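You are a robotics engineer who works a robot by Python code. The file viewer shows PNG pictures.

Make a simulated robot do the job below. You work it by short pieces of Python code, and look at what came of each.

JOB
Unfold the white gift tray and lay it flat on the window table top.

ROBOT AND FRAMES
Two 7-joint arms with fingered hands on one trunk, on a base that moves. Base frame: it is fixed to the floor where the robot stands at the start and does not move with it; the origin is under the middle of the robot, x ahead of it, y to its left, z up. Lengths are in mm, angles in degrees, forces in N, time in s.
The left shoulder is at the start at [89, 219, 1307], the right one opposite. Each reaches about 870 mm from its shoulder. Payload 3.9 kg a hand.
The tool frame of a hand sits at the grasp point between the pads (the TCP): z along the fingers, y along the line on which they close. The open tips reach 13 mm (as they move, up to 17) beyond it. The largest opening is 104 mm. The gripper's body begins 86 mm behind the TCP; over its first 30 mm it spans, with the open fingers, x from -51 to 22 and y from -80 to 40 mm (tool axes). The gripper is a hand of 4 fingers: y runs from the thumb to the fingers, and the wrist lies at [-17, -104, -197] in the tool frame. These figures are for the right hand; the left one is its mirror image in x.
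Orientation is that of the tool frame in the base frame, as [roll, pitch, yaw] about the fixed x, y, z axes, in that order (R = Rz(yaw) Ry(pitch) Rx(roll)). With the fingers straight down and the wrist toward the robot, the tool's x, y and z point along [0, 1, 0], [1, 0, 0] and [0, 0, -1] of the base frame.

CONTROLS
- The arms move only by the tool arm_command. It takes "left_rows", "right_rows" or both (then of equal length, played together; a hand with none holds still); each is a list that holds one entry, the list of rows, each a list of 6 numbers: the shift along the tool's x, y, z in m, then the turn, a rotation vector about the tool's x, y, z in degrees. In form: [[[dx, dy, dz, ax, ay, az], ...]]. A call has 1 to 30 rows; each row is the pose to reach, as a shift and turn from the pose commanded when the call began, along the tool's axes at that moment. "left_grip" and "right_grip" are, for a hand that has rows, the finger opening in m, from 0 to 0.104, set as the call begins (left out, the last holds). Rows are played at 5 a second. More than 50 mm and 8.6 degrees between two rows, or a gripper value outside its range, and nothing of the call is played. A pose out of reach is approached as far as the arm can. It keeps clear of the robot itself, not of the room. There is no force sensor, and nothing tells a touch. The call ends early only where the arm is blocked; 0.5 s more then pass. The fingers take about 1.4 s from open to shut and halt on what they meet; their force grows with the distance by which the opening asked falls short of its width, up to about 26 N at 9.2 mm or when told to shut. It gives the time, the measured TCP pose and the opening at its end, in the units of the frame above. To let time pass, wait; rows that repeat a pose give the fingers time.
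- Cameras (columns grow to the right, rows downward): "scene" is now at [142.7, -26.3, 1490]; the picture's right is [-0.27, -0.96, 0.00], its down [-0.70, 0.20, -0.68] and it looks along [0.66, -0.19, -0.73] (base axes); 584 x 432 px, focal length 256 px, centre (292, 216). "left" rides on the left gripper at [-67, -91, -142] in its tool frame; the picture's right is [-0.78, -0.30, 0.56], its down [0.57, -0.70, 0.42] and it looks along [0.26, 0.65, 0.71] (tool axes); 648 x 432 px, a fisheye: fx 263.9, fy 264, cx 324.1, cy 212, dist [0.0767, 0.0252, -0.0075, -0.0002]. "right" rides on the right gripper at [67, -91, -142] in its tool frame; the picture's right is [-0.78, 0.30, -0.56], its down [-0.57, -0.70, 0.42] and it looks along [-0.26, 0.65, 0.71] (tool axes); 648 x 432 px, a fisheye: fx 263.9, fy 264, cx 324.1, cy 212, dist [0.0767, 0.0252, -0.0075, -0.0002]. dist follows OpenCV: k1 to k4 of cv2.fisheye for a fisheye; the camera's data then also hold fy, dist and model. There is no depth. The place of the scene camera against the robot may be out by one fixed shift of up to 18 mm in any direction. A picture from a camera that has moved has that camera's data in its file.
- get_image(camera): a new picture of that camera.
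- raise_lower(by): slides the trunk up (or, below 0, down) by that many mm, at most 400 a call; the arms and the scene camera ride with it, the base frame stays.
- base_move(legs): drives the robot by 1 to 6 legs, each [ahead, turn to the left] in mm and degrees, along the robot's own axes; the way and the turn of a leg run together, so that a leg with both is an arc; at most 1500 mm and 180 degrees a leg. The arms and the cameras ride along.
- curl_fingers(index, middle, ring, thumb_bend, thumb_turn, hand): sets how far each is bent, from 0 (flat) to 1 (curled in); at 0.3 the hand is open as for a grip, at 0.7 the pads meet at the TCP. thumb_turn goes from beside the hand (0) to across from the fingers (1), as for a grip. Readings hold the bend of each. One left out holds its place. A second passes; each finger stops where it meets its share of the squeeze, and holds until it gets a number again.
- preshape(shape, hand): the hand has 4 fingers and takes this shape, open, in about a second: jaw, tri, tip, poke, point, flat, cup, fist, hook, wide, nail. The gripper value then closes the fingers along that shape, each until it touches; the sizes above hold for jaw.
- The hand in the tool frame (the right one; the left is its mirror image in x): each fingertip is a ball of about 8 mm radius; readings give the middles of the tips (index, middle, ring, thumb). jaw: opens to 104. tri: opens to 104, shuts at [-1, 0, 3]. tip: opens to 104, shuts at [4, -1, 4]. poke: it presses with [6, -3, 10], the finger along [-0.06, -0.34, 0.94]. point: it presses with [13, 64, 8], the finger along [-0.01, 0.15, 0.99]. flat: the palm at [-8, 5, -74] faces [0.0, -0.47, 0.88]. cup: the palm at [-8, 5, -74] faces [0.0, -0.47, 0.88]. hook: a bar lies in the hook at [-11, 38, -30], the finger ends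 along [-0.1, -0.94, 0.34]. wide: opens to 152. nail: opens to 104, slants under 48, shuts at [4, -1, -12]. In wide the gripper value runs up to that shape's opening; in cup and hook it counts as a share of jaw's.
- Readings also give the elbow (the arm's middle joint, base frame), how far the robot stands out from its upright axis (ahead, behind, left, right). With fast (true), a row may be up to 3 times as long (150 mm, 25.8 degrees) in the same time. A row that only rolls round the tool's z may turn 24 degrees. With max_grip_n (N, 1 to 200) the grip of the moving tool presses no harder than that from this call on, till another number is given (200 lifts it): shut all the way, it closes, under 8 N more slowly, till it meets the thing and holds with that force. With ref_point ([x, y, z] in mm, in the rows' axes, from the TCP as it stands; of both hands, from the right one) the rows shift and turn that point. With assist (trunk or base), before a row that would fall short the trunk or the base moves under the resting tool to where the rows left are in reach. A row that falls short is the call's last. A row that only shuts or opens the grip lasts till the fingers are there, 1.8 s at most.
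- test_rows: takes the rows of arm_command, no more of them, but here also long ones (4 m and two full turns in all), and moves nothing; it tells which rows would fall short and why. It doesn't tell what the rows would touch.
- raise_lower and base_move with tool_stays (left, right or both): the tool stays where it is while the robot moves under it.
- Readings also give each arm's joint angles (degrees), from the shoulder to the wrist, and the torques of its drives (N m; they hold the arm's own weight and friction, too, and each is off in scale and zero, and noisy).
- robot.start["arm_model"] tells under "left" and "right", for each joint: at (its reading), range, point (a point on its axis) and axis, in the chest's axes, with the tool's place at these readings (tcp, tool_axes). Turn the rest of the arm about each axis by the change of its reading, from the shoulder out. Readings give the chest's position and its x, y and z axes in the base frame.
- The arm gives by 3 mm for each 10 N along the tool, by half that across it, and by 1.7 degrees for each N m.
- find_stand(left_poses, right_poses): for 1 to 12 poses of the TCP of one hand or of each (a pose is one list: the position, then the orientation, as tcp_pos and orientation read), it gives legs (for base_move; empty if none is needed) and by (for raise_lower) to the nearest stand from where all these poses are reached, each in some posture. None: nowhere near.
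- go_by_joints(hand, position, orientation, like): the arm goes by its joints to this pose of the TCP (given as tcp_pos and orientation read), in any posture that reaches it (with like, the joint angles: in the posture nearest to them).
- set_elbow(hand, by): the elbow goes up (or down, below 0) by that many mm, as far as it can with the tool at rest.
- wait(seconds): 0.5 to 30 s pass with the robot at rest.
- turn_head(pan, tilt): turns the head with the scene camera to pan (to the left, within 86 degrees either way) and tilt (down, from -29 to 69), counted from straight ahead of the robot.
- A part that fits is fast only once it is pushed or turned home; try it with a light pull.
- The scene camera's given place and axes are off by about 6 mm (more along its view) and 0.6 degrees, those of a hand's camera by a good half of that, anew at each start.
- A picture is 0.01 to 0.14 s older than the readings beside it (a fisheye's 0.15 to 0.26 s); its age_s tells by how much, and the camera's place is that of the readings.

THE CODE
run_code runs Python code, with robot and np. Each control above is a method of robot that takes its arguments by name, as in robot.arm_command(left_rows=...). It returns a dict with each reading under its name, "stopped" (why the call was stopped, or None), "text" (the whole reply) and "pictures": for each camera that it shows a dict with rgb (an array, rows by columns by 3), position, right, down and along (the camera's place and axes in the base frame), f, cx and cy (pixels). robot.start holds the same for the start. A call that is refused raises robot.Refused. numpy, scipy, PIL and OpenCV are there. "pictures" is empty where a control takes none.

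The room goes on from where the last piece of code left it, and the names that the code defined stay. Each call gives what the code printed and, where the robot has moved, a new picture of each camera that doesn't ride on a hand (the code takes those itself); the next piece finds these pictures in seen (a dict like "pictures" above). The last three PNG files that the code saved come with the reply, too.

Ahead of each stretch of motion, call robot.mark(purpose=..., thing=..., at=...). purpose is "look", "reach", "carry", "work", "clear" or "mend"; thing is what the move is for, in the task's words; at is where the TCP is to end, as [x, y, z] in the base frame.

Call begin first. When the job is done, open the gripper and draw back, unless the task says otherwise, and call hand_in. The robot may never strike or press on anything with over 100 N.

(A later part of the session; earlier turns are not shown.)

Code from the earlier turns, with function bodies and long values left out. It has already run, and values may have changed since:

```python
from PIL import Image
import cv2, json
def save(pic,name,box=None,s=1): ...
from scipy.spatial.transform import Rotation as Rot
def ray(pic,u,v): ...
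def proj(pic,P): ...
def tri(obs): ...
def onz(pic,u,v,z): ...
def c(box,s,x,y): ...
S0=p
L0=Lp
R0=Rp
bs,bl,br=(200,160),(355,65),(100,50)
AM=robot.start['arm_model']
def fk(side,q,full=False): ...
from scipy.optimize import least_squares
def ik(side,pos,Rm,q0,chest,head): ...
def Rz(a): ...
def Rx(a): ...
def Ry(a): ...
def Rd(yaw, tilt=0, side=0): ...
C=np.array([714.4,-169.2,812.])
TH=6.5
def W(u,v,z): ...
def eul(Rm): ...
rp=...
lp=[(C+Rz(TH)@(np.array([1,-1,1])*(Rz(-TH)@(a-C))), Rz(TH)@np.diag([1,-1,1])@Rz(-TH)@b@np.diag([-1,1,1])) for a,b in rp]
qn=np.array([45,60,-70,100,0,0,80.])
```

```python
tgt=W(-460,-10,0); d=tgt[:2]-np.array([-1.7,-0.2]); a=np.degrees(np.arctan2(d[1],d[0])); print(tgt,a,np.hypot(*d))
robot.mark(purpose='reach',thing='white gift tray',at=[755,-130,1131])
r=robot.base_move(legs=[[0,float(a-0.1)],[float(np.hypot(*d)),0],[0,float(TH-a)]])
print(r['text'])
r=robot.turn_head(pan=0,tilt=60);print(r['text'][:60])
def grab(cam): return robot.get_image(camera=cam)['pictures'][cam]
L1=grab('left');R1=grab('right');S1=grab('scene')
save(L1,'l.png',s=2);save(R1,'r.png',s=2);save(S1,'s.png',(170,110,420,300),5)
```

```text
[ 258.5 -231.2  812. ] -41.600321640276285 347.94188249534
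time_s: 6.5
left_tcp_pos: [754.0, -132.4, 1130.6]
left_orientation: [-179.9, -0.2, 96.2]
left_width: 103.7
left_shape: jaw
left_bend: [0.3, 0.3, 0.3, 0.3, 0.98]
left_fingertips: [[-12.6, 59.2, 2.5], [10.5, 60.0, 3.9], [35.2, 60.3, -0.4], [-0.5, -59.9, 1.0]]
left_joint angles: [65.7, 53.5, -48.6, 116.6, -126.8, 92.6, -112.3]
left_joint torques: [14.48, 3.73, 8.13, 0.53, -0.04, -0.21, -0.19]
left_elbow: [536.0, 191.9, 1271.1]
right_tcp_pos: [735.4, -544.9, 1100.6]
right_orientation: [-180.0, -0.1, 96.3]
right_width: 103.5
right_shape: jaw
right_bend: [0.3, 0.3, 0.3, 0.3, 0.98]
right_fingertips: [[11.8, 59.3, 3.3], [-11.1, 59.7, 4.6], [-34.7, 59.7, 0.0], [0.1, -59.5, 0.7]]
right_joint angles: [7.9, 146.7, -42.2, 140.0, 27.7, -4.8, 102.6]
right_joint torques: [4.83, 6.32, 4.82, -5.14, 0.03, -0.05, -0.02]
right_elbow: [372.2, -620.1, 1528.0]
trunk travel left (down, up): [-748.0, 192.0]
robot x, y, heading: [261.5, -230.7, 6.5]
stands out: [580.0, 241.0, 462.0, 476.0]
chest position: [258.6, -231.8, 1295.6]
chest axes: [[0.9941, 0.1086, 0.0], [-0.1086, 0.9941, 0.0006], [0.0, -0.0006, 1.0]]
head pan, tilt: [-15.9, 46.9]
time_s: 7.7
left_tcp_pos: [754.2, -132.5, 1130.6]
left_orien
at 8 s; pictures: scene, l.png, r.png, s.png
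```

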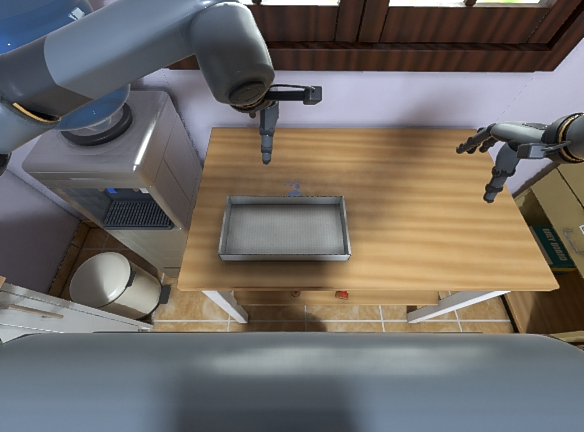

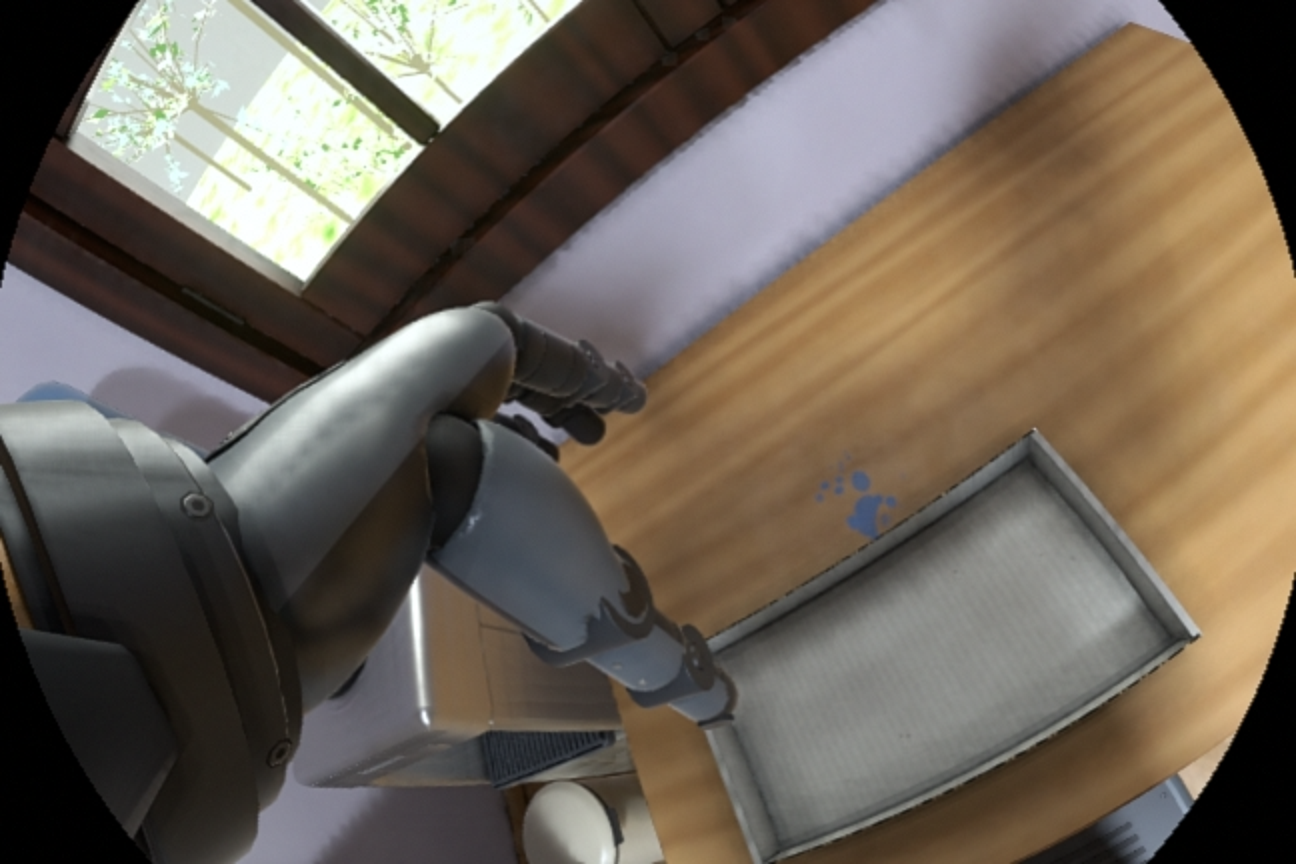

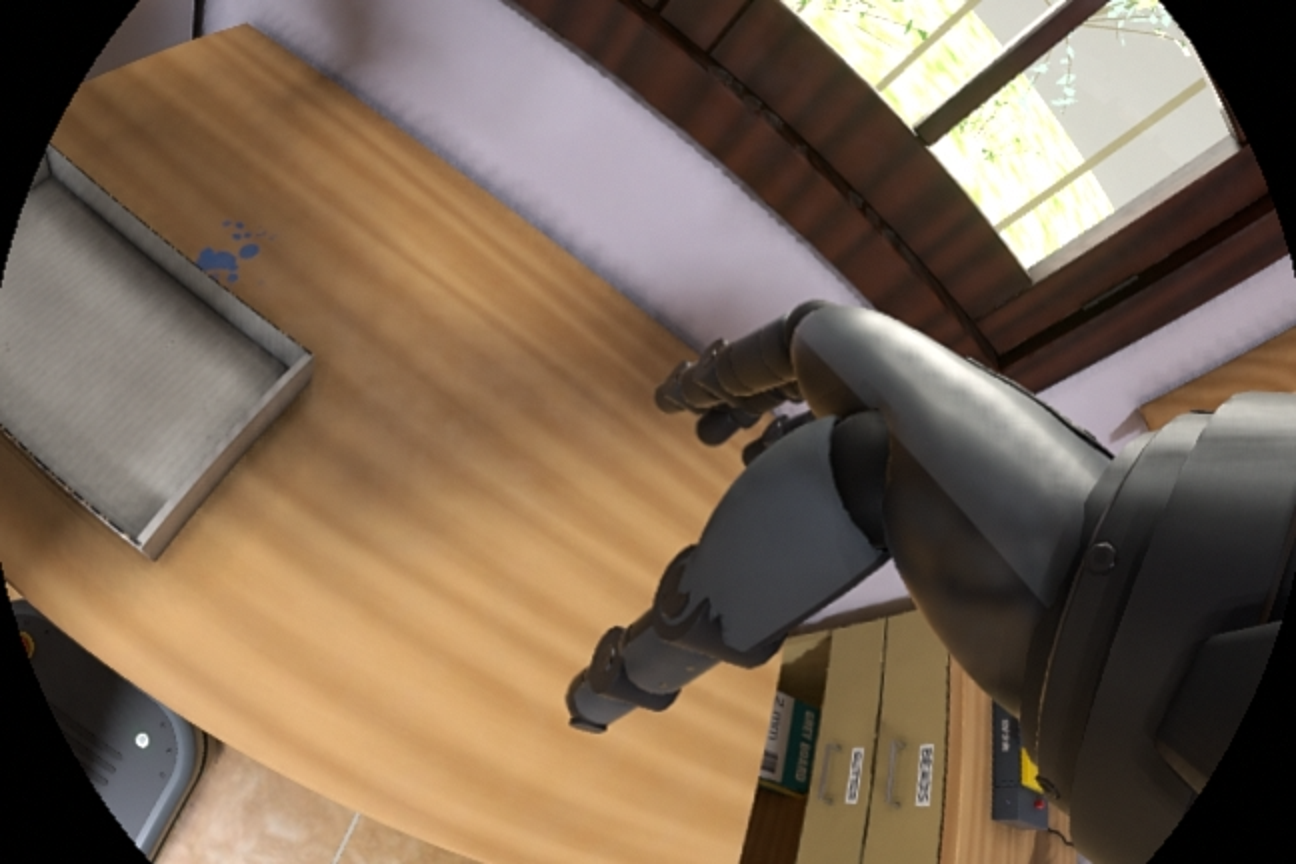

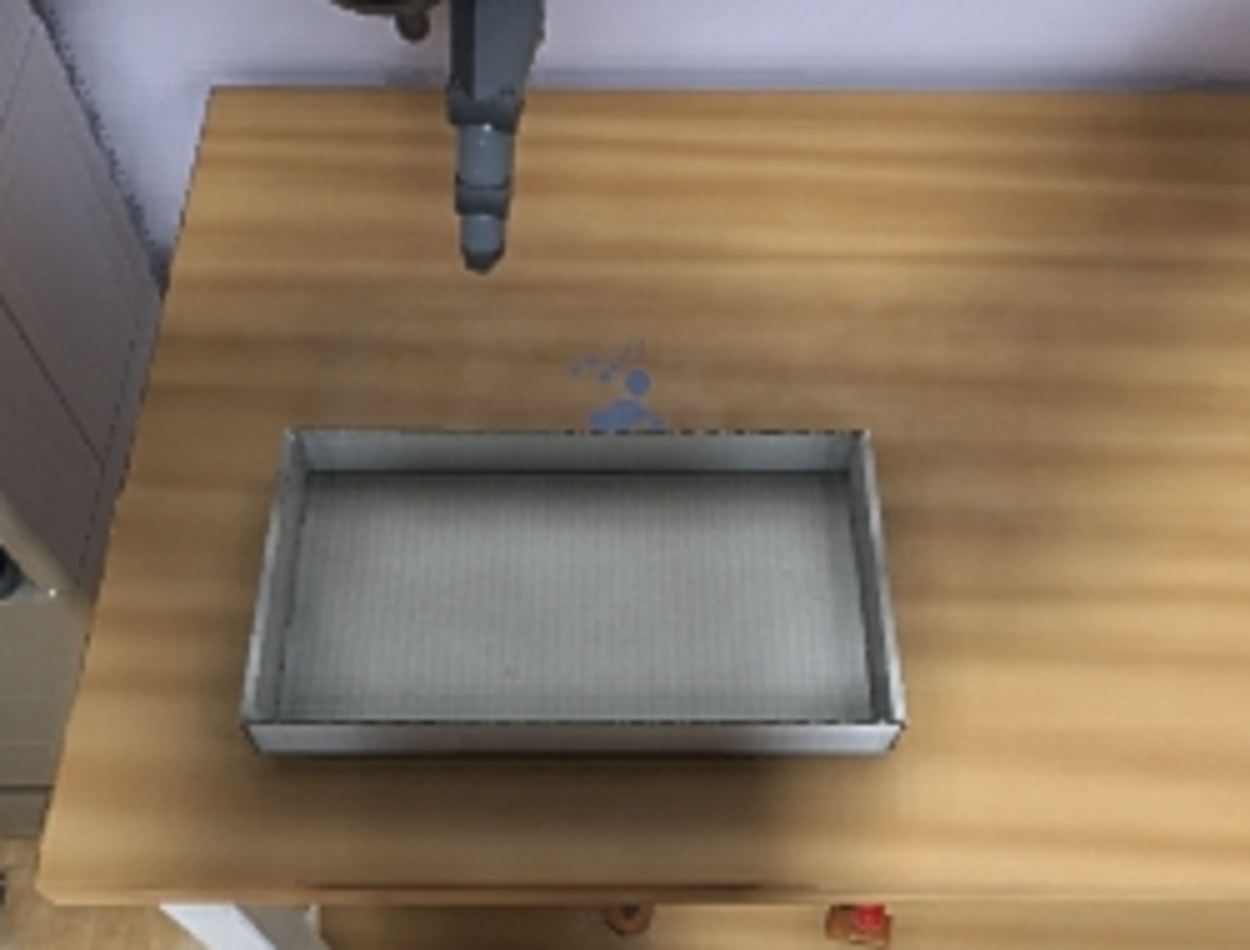

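```python
def T(P): return Rz(-TH)@(np.array(P,float)-C)
st=r
chest=np.array(st['chest position']);head=6.23
qL=np.array(st['left_joint angles'])
q,e=ik('left',W(0,-40,110),Rd(TH-30),qn,chest,head);print(q,e)
for s in np.linspace(0,1,11):
    a,b,P=fk('left',qL+(q-qL)*s,True); print(T(chest+Rz(head)@a),b[:,2],T(chest+Rz(head)@P[3]),T(chest+Rz(head)@P[5]))
qLt=q
qR=np.array(st['right_joint angles'])
q,e=ik('right',W(0,-195,110),Rd(TH+90),qn,chest,head);print(q,e)
for s in np.linspace(0,1,6):
    a,b,P=fk('right',qR+(q-qR)*s,True); print(T(chest+Rz(head)@a),b[:,2],T(chest+Rz(head)@P[3]),T(chest+Rz(head)@P[5]))
def overlay(pic,polys,name,box=None,s=3,col=(255,0,0)):
    im=np.asarray(pic['rgb']).astype(np.uint8)
    if box is None: box=(0,0,im.shape[1],im.shape[0])
    im=np.array(Image.fromarray(im).crop(box).resize((int((box[2]-box[0])*s),int((box[3]-box[1])*s)),Image.BICUBIC))
    for poly in polys:
        pts=[]
        for a,b in zip(poly[:-1],poly[1:]):
            for t in np.linspace(0,1,12): pts.append((proj(pic,np.array(a)*(1-t)+np.array(b)*t)+0.5-box[:2])*s)
        cv2.polylines(im,[np.round(np.array(pts)*16).astype(np.int32)],False,col,1,cv2.LINE_AA,4)
    Image.fromarray(im).save(name)
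def rect(u0,u1,v0,v1,z): return [W(u0,v0,z),W(u0,v1,z),W(u1,v1,z),W(u1,v0,z),W(u0,v0,z)]
overlay(L1,[rect(-93,93,-173.5,173.5,45)],'l.png',(330,190,620,432),4)
overlay(R1,[rect(-93,93,-173.5,173.5,45),rect(-93,93,-173.5,173.5,0)],'r.png',(0,60,200,300),4)
```

```text
[ 54.8  45.7 -88.6 119.8  18.2 -60.2  75.5] 0.0023778685235531704
[ 43.1  31.2 319.3] [ 0.  0. -1.] [-136.7  378.8  461.3] [-61.3  48.3 515.9]
[-15.2 -48.5 305.9] [-0.2 -0.4 -0.9] [-136.7  376.7  452.8] [-72.7  43.6 501. ]
[ -69.5 -112.4  325.7] [-0.4 -0.7 -0.6] [-137.   374.8  444.3] [-80.8  40.  488.5]
[ -98.5 -156.5  366.2] [-0.4 -0.9 -0.1] [-137.7  372.9  435.8] [-85.1  37.1 476.6]
[ -92.6 -181.   405.5] [-0.1 -1.   0.2] [-138.7  371.   427.3] [-85.8  34.5 463.7]
[ -57.6 -188.3  422.3] [ 0.3 -0.9  0.3] [-140.1  369.3  418.9] [-83.7  31.9 448.2]
[ -10.3 -181.2  404.4] [ 0.7 -0.7  0.1] [-141.8  367.6  410.5] [-79.9  29.5 428.8]
[  30.  -161.9  352.1] [ 0.8 -0.5 -0.3] [-143.8  365.9  402.2] [-76.1  27.4 404.9]
[  48.4 -131.6  275.7] [ 0.7 -0.3 -0.7] [-146.2  364.4  393.9] [-74.   25.9 376.1]
[ 38.2 -90.8 190.1] [ 0.4 -0.1 -0.9] [-148.9  362.9  385.8] [-75.5  25.5 343. ]
[  0. -40. 110.] [ 0. -0. -1.] [-151.9  361.4  377.9] [-82.1  26.8 306.6]
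[ 64.6  75.8 -99.3  97.2 -41.9  39.1  87.6] 0.0021130816531657144
[ -22.  -374.6  289.8] [-0.  0. -1.] [-390.4 -408.9  715.7] [-126.3 -391.2  486.5]
[   7.6 -369.9  292.4] [ 0.1  0.1 -1. ] [-402.2 -462.6  662.4] [-112.2 -427.6  471.7]
[  23.9 -342.9  265.5] [ 0.1  0.2 -1. ] [-385.9 -499.4  602. ] [ -88.1 -438.5  433.3]
[  28.1 -292.4  219.2] [ 0.1  0.2 -1. ] [-343.9 -514.9  546.6] [ -53.3 -417.2  385.3]
[  17.9 -234.1  164.4] [ 0.   0.2 -1. ] [-283.9 -506.9  506.4] [ -15.4 -366.8  340.7]
[   0. -195.  110.] [ 0.  0. -1.] [-217.  -475.6  487.4] [  16.7 -299.4  306.6]
at 8 s; pictures: l.png, r.png
```

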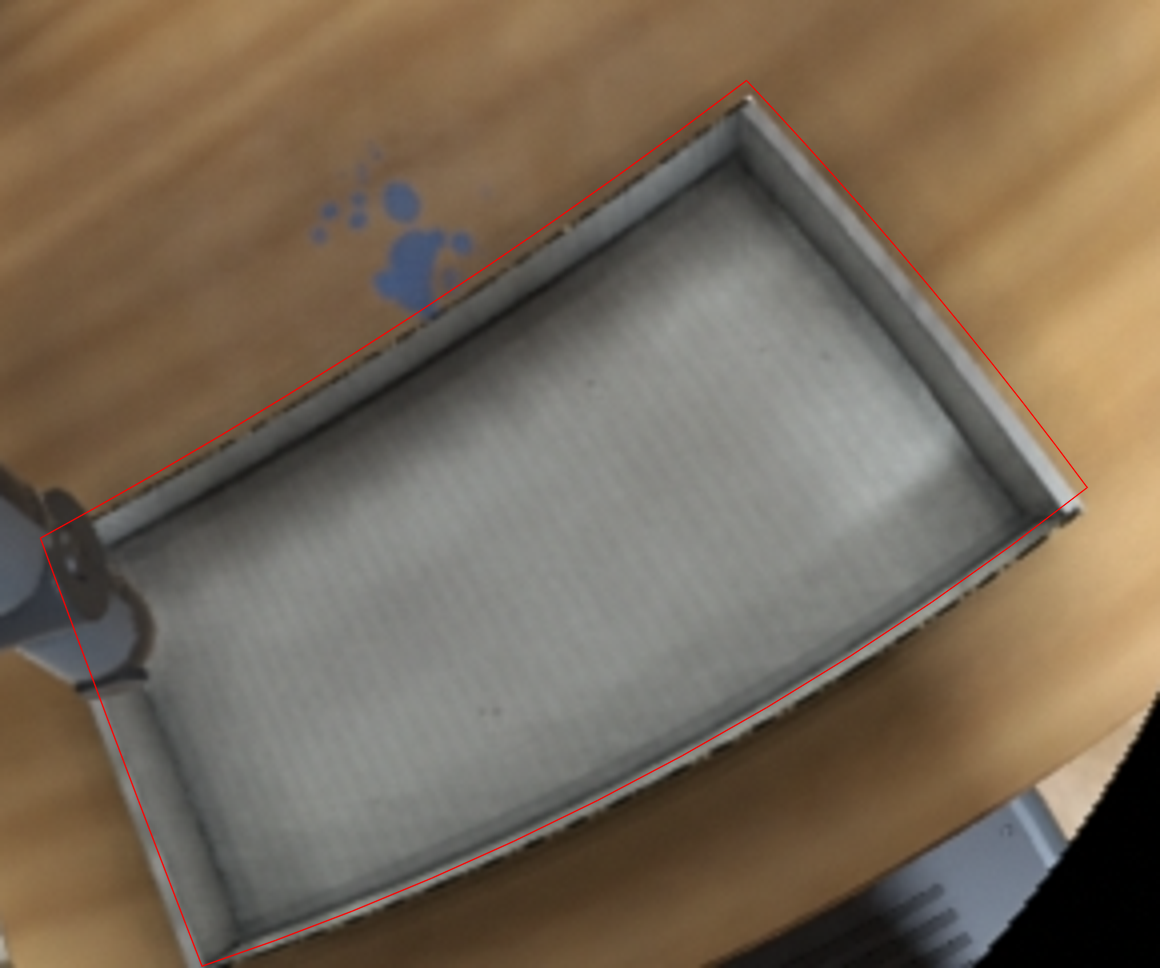

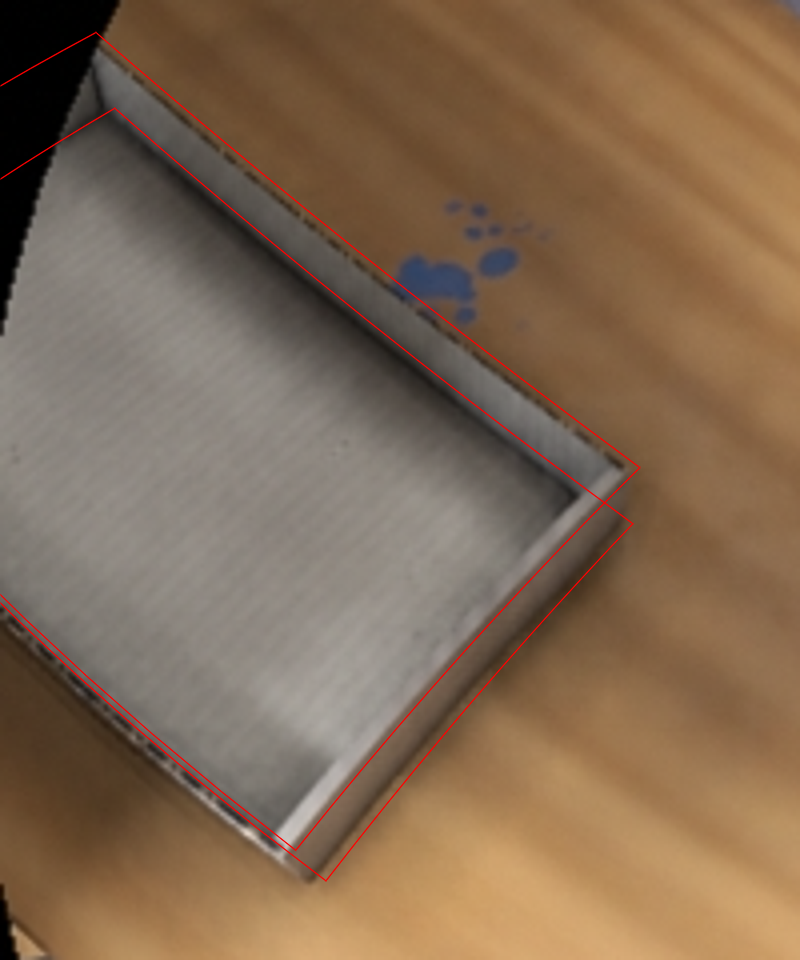

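```python
robot.mark(purpose='reach',thing='white gift tray',at=[float(x) for x in W(-3,-35,5)])
r=robot.go_by_joints(hand='left',position=[float(x) for x in W(-3,-35,75)],orientation=[float(x) for x in eul(Rd(TH-30))],like=[float(x) for x in qLt])
def show(r,sides=('left','right')):
    print('t',r['time_s'],'stopped',r['stopped'])
    for s in sides:
        print(s,'tcp',T(r[s+'_tcp_pos']),r[s+'_orientation'],'w',r[s+'_width'],'q',r[s+'_joint angles'],'tq',r[s+'_joint torques'])
show(r)
L2=grab('left');save(L2,'l.png',s=2)
```

```text
t 11.5 stopped None
left tcp [ -3.1 -34.7  74.4] [179.9, 0.1, 66.6] w 103.8 q [48.3, 44.0, -87.7, 115.8, 12.9, -57.9, 73.9] tq [12.44, 2.25, 7.39, 5.13, -1.2, 0.18, -0.23]
right tcp [ -21.6 -375.5  288.8] [179.9, 0.0, 96.2] w 103.5 q [7.9, 146.5, -42.3, 140.0, 27.6, -4.9, 102.5] tq [4.5, 6.55, 4.89, -5.19, 0.03, -0.05, -0.04]
at 12 s; pictures: scene, l.png
```

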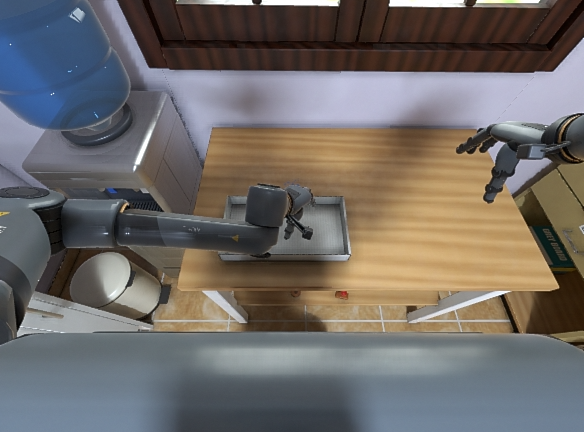

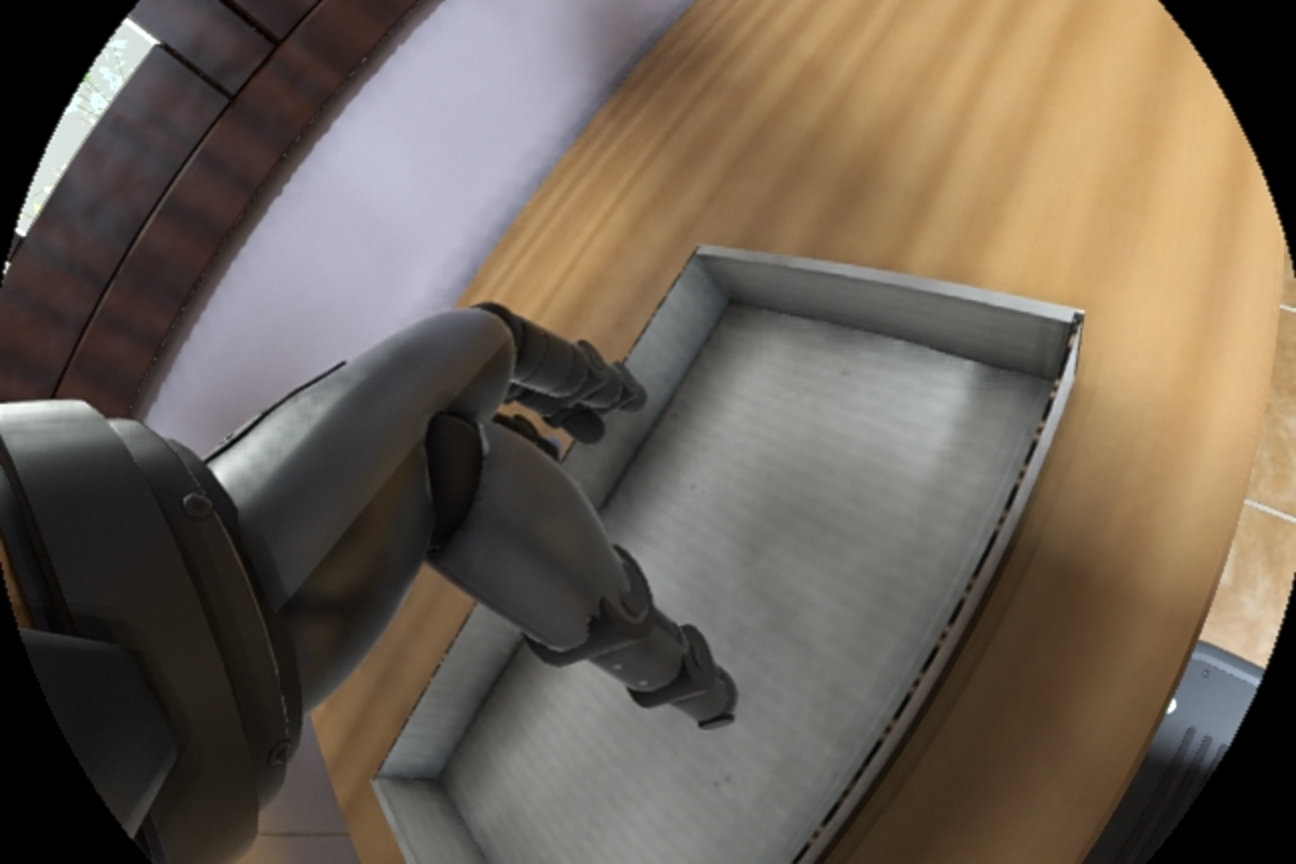

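```python
save(L2,'l.png',(335,105,555,215),6)
save(L2,'l2.png',(170,360,260,432),8)
save(L2,'l3.png',(500,140,560,210),14)
```

```text
at 12 s; pictures: l.png, l2.png, l3.png
```

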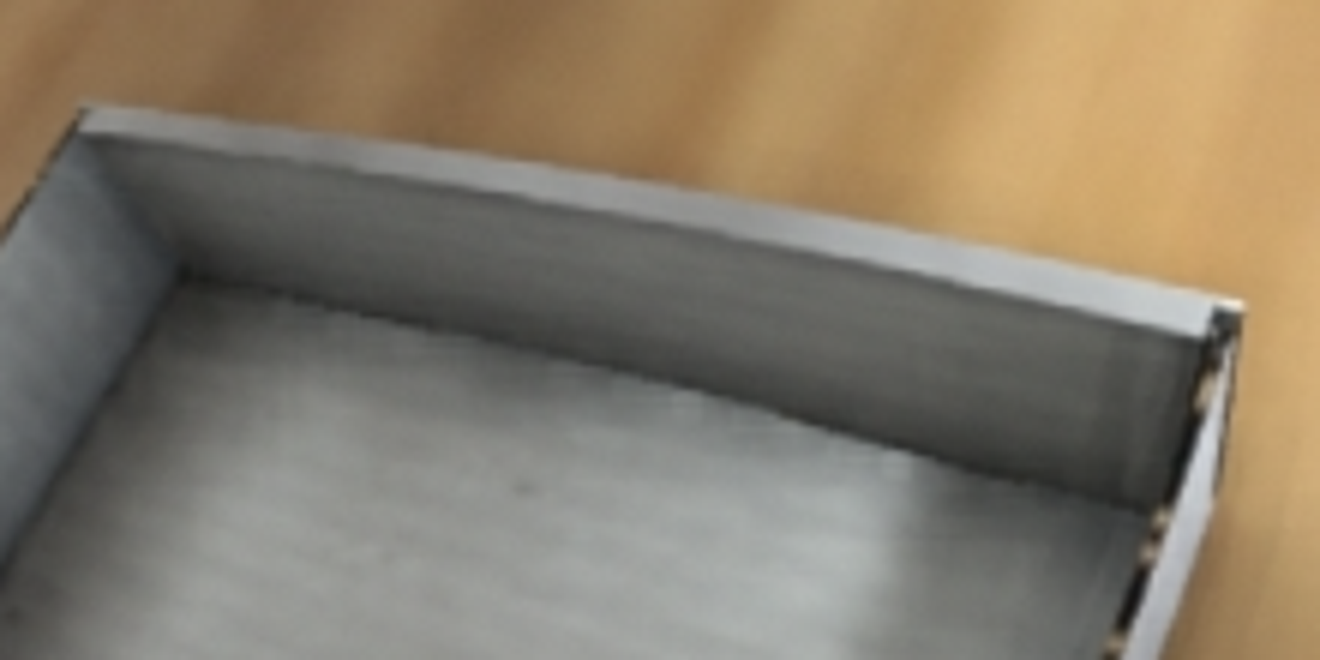

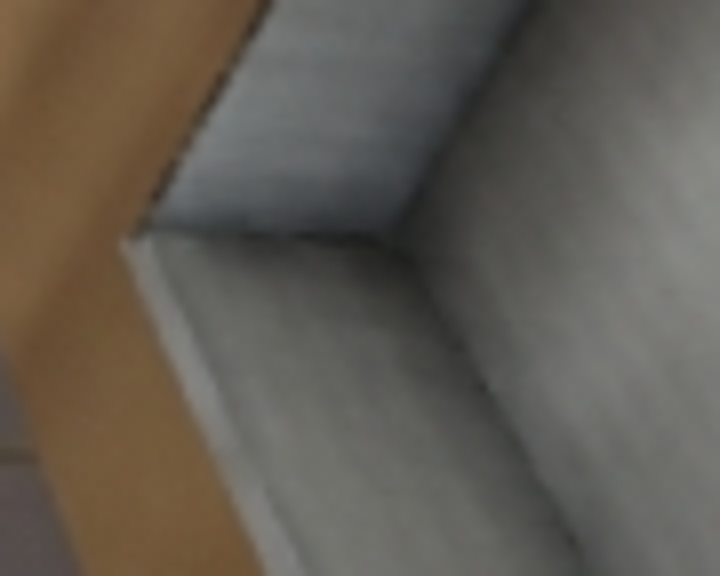

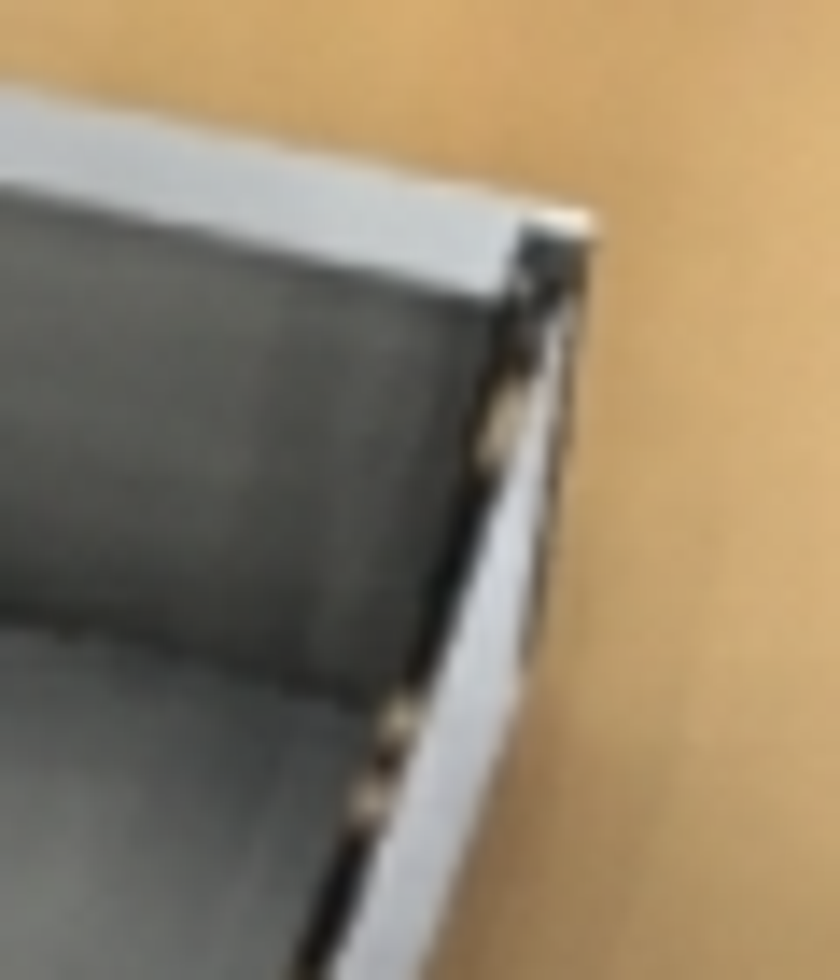

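```python
b1=(330,190);b2=(335,105);b3=(0,60)
P={'farRtop':[(L1,*c(b1,4,750,95)),(L2,*c(b2,6,84,104)),(R1,*c(b3,4,628,466)),(L0,*c(bl,6,778,78)),(R0,*c(br,6,1226,580))],
'nearRtop':[(L1,*c(b1,4,1082,510)),(L2,*c(b2,6,1246,303)),(R1,*c(b3,4,283,856)),(L0,*c(bl,6,1235,300)),(R0,*c(br,6,1073,943))],
'farRin':[(L1,*c(b1,4,738,158)),(L2,*c(b2,6,183,268)),(L0,*c(bl,6,792,177))],
'speck':[(L1,*c(b1,4,827,355)),(L2,*c(b2,6,524,487))],
'speck2':[(L1,*c(b1,4,591,384)),(L2,347,243.5),(R1,*c(b3,4,345,444))],
'speck3':[(L1,*c(b1,4,495,711)),(L2,363.5,389)],
'dot':[(L1,*c(b1,4,401,201)),(R1,*c(b3,4,498,262)),(L0,*c(bl,6,432,311)),(R0,*c(br,6,949,371))],
'farLtop':[(L2,*c((170,360),8,122,240)),(L0,*c(bl,6,75,695)),(R0,*c(br,6,443,83))]}
for k,o in P.items():
    a,e=tri(o);print(k,T(a),e,'first2',T(tri(o[:2])[0]))
for n,xy in dict(a=(84,104),a2=(78,135),b=(1246,303),b2=(1204,338),m=(660,178),m2=(655,213)).items(): print(n,T(onz(L2,*c(b2,6,*xy),857)))
for n,xy in dict(a=(183,268),m=(660,385),b=(1145,512)).items(): print(n,T(onz(L2,*c(b2,6,*xy),814)))
```

```text
farRtop [  88.2 -170.6   48.2] [2.1 2.1 0.6 1.7 2.1] first2 [  86.5 -169.1   47.7]
nearRtop [ -96.4 -170.5   47.8] [3.7 1.7 2.  1.6 3.7] first2 [ -97.8 -165.8   52.4]
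farRin [  79.2 -159.5   13.3] [0.3 1.1 1.2] first2 [  79.9 -160.    11. ]
speck [  -2.9 -138.7    6.3] [0. 0.] first2 [  -2.9 -138.7    6.3]
speck2 [ 41.6 -58.    1.1] [0.8 0.1 0.7] first2 [ 40.5 -57.8   2.7]
speck3 [-50.8  40.4  -1.3] [0.3 0.3] first2 [-50.8  40.4  -1.3]
dot [155.4 -36.5   6.1] [2.1 1.3 1.8 2. ] first2 [156.7 -34.6   1.5]
farLtop [ 86.3 172.7  50.3] [3.2 2.3 2.5] first2 [ 85.6 173.9  50.7]
a [  89.9 -170.4   45. ]
a2 [  86.5 -163.5   45. ]
b [ -97.7 -171.8   45. ]
b2 [ -94.4 -165.7   45. ]
m [ -20.7 -172.3   45. ]
m2 [ -22.4 -166.4   45. ]
a [  88.5 -165.1    2. ]
m [ -13.7 -164.4    2. ]
b [ -89.2 -165.7    2. ]
at 12 s; pictures: none, as the robot has not moved
```

```python
from scipy.interpolate import PchipInterpolator
def meas(r,s): return (np.array(r[s+'_tcp_pos'],float),Rot.from_euler('xyz',r[s+'_orientation'],degrees=True).as_matrix())
cmd={'left':(W(-3,-35,75),Rd(TH-30)),'right':meas(r,'right')}
def path(start,wps,n,ease=True,wrot=3.0):
    ps=[start]+list(wps)
    rv=[np.zeros(3)]+[Rot.from_matrix(b@start[1].T).as_rotvec() for a,b in wps]
    X=np.array([np.r_[a,np.degrees(v)*wrot] for (a,b),v in zip(ps,rv)])
    s=np.r_[0,np.cumsum(np.maximum(np.linalg.norm(np.diff(X,axis=0),axis=1),1e-3))]
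    f=PchipInterpolator(s/s[-1],X)
    t=np.arange(1,n+1)/n
    if ease: t=0.35*t+0.65*(t*t*(3-2*t))
    return [(x[:3],Rot.from_rotvec(np.radians(x[3:]/wrot)).as_matrix()@start[1]) for x in f(t)]
def rows_of(start,poses):
    p0,R0_=start
    return [[float(x) for x in np.r_[R0_.T@(a-p0)/1000,np.degrees(Rot.from_matrix(R0_.T@b).as_rotvec())]] for a,b in poses]
def play(left=None,right=None,test=False,quiet=False,**kw):
    global r
    a={}
    if left is not None: a['left_rows']=[rows_of(cmd['left'],left)]
    if right is not None: a['right_rows']=[rows_of(cmd['right'],right)]
    if test:
        print(robot.test_rows(**a)['text']);return
    r=robot.arm_command(**a,**kw)
    for s,ps in (('left',left),('right',right)):
        if ps is not None:
            cmd[s]=ps[-1] if r['stopped'] is None else meas(r,s)
            if not quiet: print(s,'cmd',T(ps[-1][0]),'err',Rz(-TH)@(meas(r,s)[0]-ps[-1][0]),'rot',np.degrees(Rot.from_matrix(meas(r,s)[1]@ps[-1][1].T).as_rotvec()),'w',r[s+'_width'],'\n   q',r[s+'_joint angles'],'tq',r[s+'_joint torques'],'\n   tips',[list(np.round(x,1)) for x in tips(r,s).tolist()])
    if r['stopped'] is not None: print('STOPPED',r['stopped'])
    return r
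def tips(r,s):
    p_,R_=meas(r,s); return np.array([T(p_+R_@np.array(t)) for t in r[s+'_fingertips']])
def move(left=None,right=None,n=10,ease=True,**kw):
    return play(None if left is None else path(cmd['left'],left,n,ease),None if right is None else path(cmd['right'],right,n,ease),**kw)
def mark(purpose,thing,P): robot.mark(purpose=purpose,thing=thing,at=[float(x) for x in P])
RL=Rd(TH-30,1.3);RR=Rd(TH+90)
move(left=[(W(-3,-35,20),RL)],right=[(W(-15,-225,130),Rd(TH+80)),(W(-15,-205,75),RR)],n=18,test=True)
mark('reach','white gift tray',W(-15,-205,75))
move(left=[(W(-3,-35,20),RL)],right=[(W(-15,-225,130),Rd(TH+80)),(W(-15,-205,75),RR)],n=18)
L3=grab('left');R3=grab('right');save(L3,'l.png',s=2);save(R3,'r.png',s=2)
```

```text
right hand would fall short: row 14, 15, 16, 17, 18 (row 14: joint 1, 2 at its end (1 is at the shoulder); short by 12.0 mm and 3.0 degrees; another posture of the arm reaches the last pose; with assist the robot looks for a place from which the rows are in reach)
left fingertips at the last pose, as now bent (base frame): [[765.0, -239.0, 830.0], [775.0, -218.0, 829.0], [784.0, -196.0, 833.0], [660.0, -180.0, 830.0]]
right fingertips at the last pose, as now bent (base frame): [[703.0, -317.0, 884.0], [726.0, -313.0, 883.0], [750.0, -310.0, 887.0], [729.0, -433.0, 886.0]]
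left cmd [ -3. -35.  20.] err [-0.4 -0.5  9.5] rot [ 0.   0.1 -0.2] w 103.8 
   q [44.5, 41.0, -89.8, 108.5, 6.0, -53.0, 76.2] tq [11.33, 2.32, 6.87, 5.41, -1.2, 0.24, -0.22] 
   tips [[np.float64(41.4), np.float64(-76.2), np.float64(28.2)], [np.float64(53.8), np.float64(-56.7), np.float64(26.9)], [np.float64(66.4), np.float64(-35.4), np.float64(31.2)], [np.float64(-55.4), np.float64(-5.9), np.float64(27.2)]]
right cmd [ -15. -205.   75.] err [ -2.  -20.2  65.3] rot [ -0.    0.2 -12.3] w 103.4 
   q [-66.2, 147.0, 21.3, 111.1, 23.6, 25.4, 48.4] tq [8.16, -1.01, 5.15, -2.9, 0.17, 0.38, 0.0] 
   tips [[np.float64(-15.9), np.float64(-164.8), np.float64(137.0)], [np.float64(6.5), np.float64(-169.3), np.float64(135.7)], [np.float64(29.6), np.float64(-174.3), np.float64(140.2)], [np.float64(-29.8), np.float64(-283.3), np.float64(139.6)]]
at 15 s; pictures: scene, l.png, r.png
```

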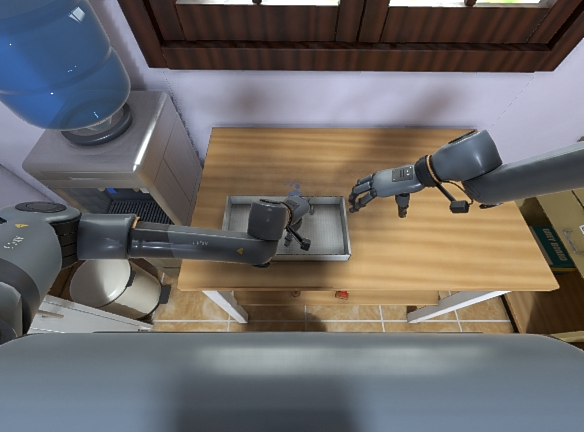

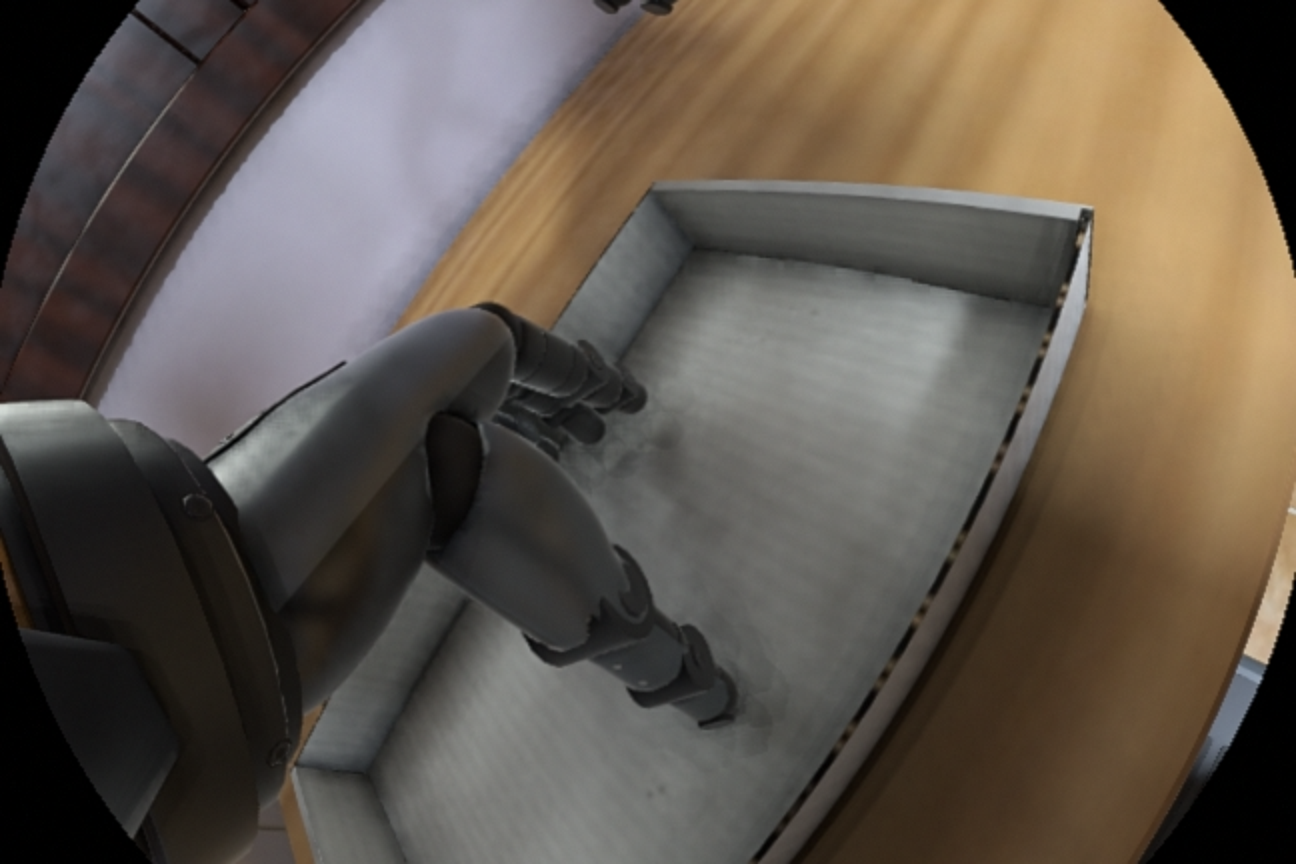

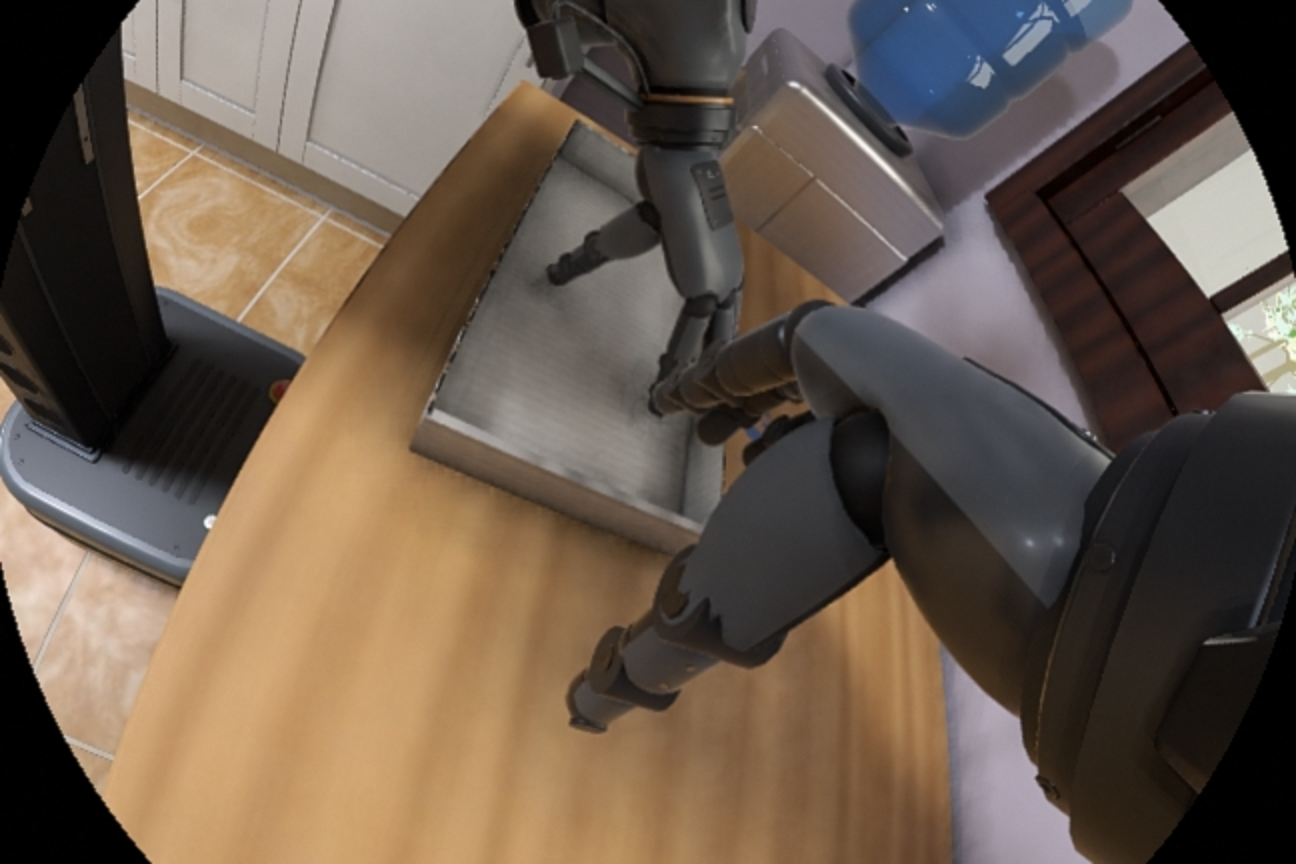

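```python
cmd['left']=meas(r,'left');cmd['right']=meas(r,'right')
chest=np.array(r['chest position']);print(chest,r['right_elbow'])
qR=np.array(r['right_joint angles'])
q,e=ik('right',W(-15,-205,75),RR,qn,chest,head);print(q,e)
for s in np.linspace(0,1,9):
    a,b,P=fk('right',qR+(q-qR)*s,True); print(T(chest+Rz(head)@a),b[:,2],T(chest+Rz(head)@P[3]),T(chest+Rz(head)@P[5]))
qRt=q
```

```text
[ 258.5 -231.3 1295.1] [538.7, -612.4, 1419.6]
[  60.8   75.  -100.7   96.2  -40.    36.1   82.3] 0.001926775503352125
[ -17.  -225.4  139.7] [-0. -0. -1.] [-222.7 -420.5  609. ] [ -22.6 -330.5  336.6]
[  13.4 -328.2  184.6] [ 0.1 -0.1 -1. ] [-273.1 -445.7  633.5] [ -27.4 -410.5  388. ]
[  15.7 -402.2  212.6] [ 0.2 -0.1 -1. ] [-321.5 -470.6  631.9] [ -49.8 -473.1  413.9]
[   5.9 -439.2  211.8] [ 0.2 -0.1 -1. ] [-356.7 -493.1  607.4] [ -72.7 -511.4  407.9]
[  -1.4 -434.9  186.7] [ 0.2 -0.1 -1. ] [-370.6 -510.5  568.2] [ -81.5 -520.   376.8]
[  -1.6 -392.8  151. ] [ 0.2  0.  -1. ] [-359.8 -519.7  525.2] [ -70.9 -497.1  335.8]
[  -0.1 -325.8  118.1] [ 0.1  0.1 -1. ] [-326.2 -518.1  489.5] [ -46.3 -446.6  300. ]
[  -4.7 -255.1   93.2] [ 0.   0.1 -1. ] [-276.7 -504.   470.3] [ -19.  -379.   278.3]
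[ -15. -205.   75.] [ 0.  0. -1.] [-221.1 -477.2  473.2] [   1.7 -309.4  271.6]
at 15 s; pictures: none, as the robot has not moved
```

```python
mark('reach','white gift tray',W(-15,-205,75))
r=robot.go_by_joints(hand='right',position=[float(x) for x in W(-15,-205,75)],orientation=[float(x) for x in eul(RR)],like=[float(x) for x in qRt])
show(r);cmd['right']=(W(-15,-205,75),RR)
L3=grab('left');R3=grab('right');save(L3,'l.png',s=2);save(R3,'r.png',s=2)
```

```text
t 19.1 stopped None
left tcp [ -3.3 -35.2  29. ] [178.8, 0.0, 66.2] w 103.8 q [44.4, 40.9, -89.8, 108.2, 5.8, -52.8, 76.2] tq [11.48, 2.24, 6.81, 5.58, -1.21, 0.2, -0.16]
right tcp [ -15.1 -204.6   75.5] [-179.9, 0.0, -173.6] w 103.4 q [59.3, 75.1, -98.8, 96.1, -41.4, 36.3, 83.1] tq [8.75, 6.31, 9.17, 1.98, 0.77, 0.13, 0.01]
at 19 s; pictures: scene, l.png, r.png
```

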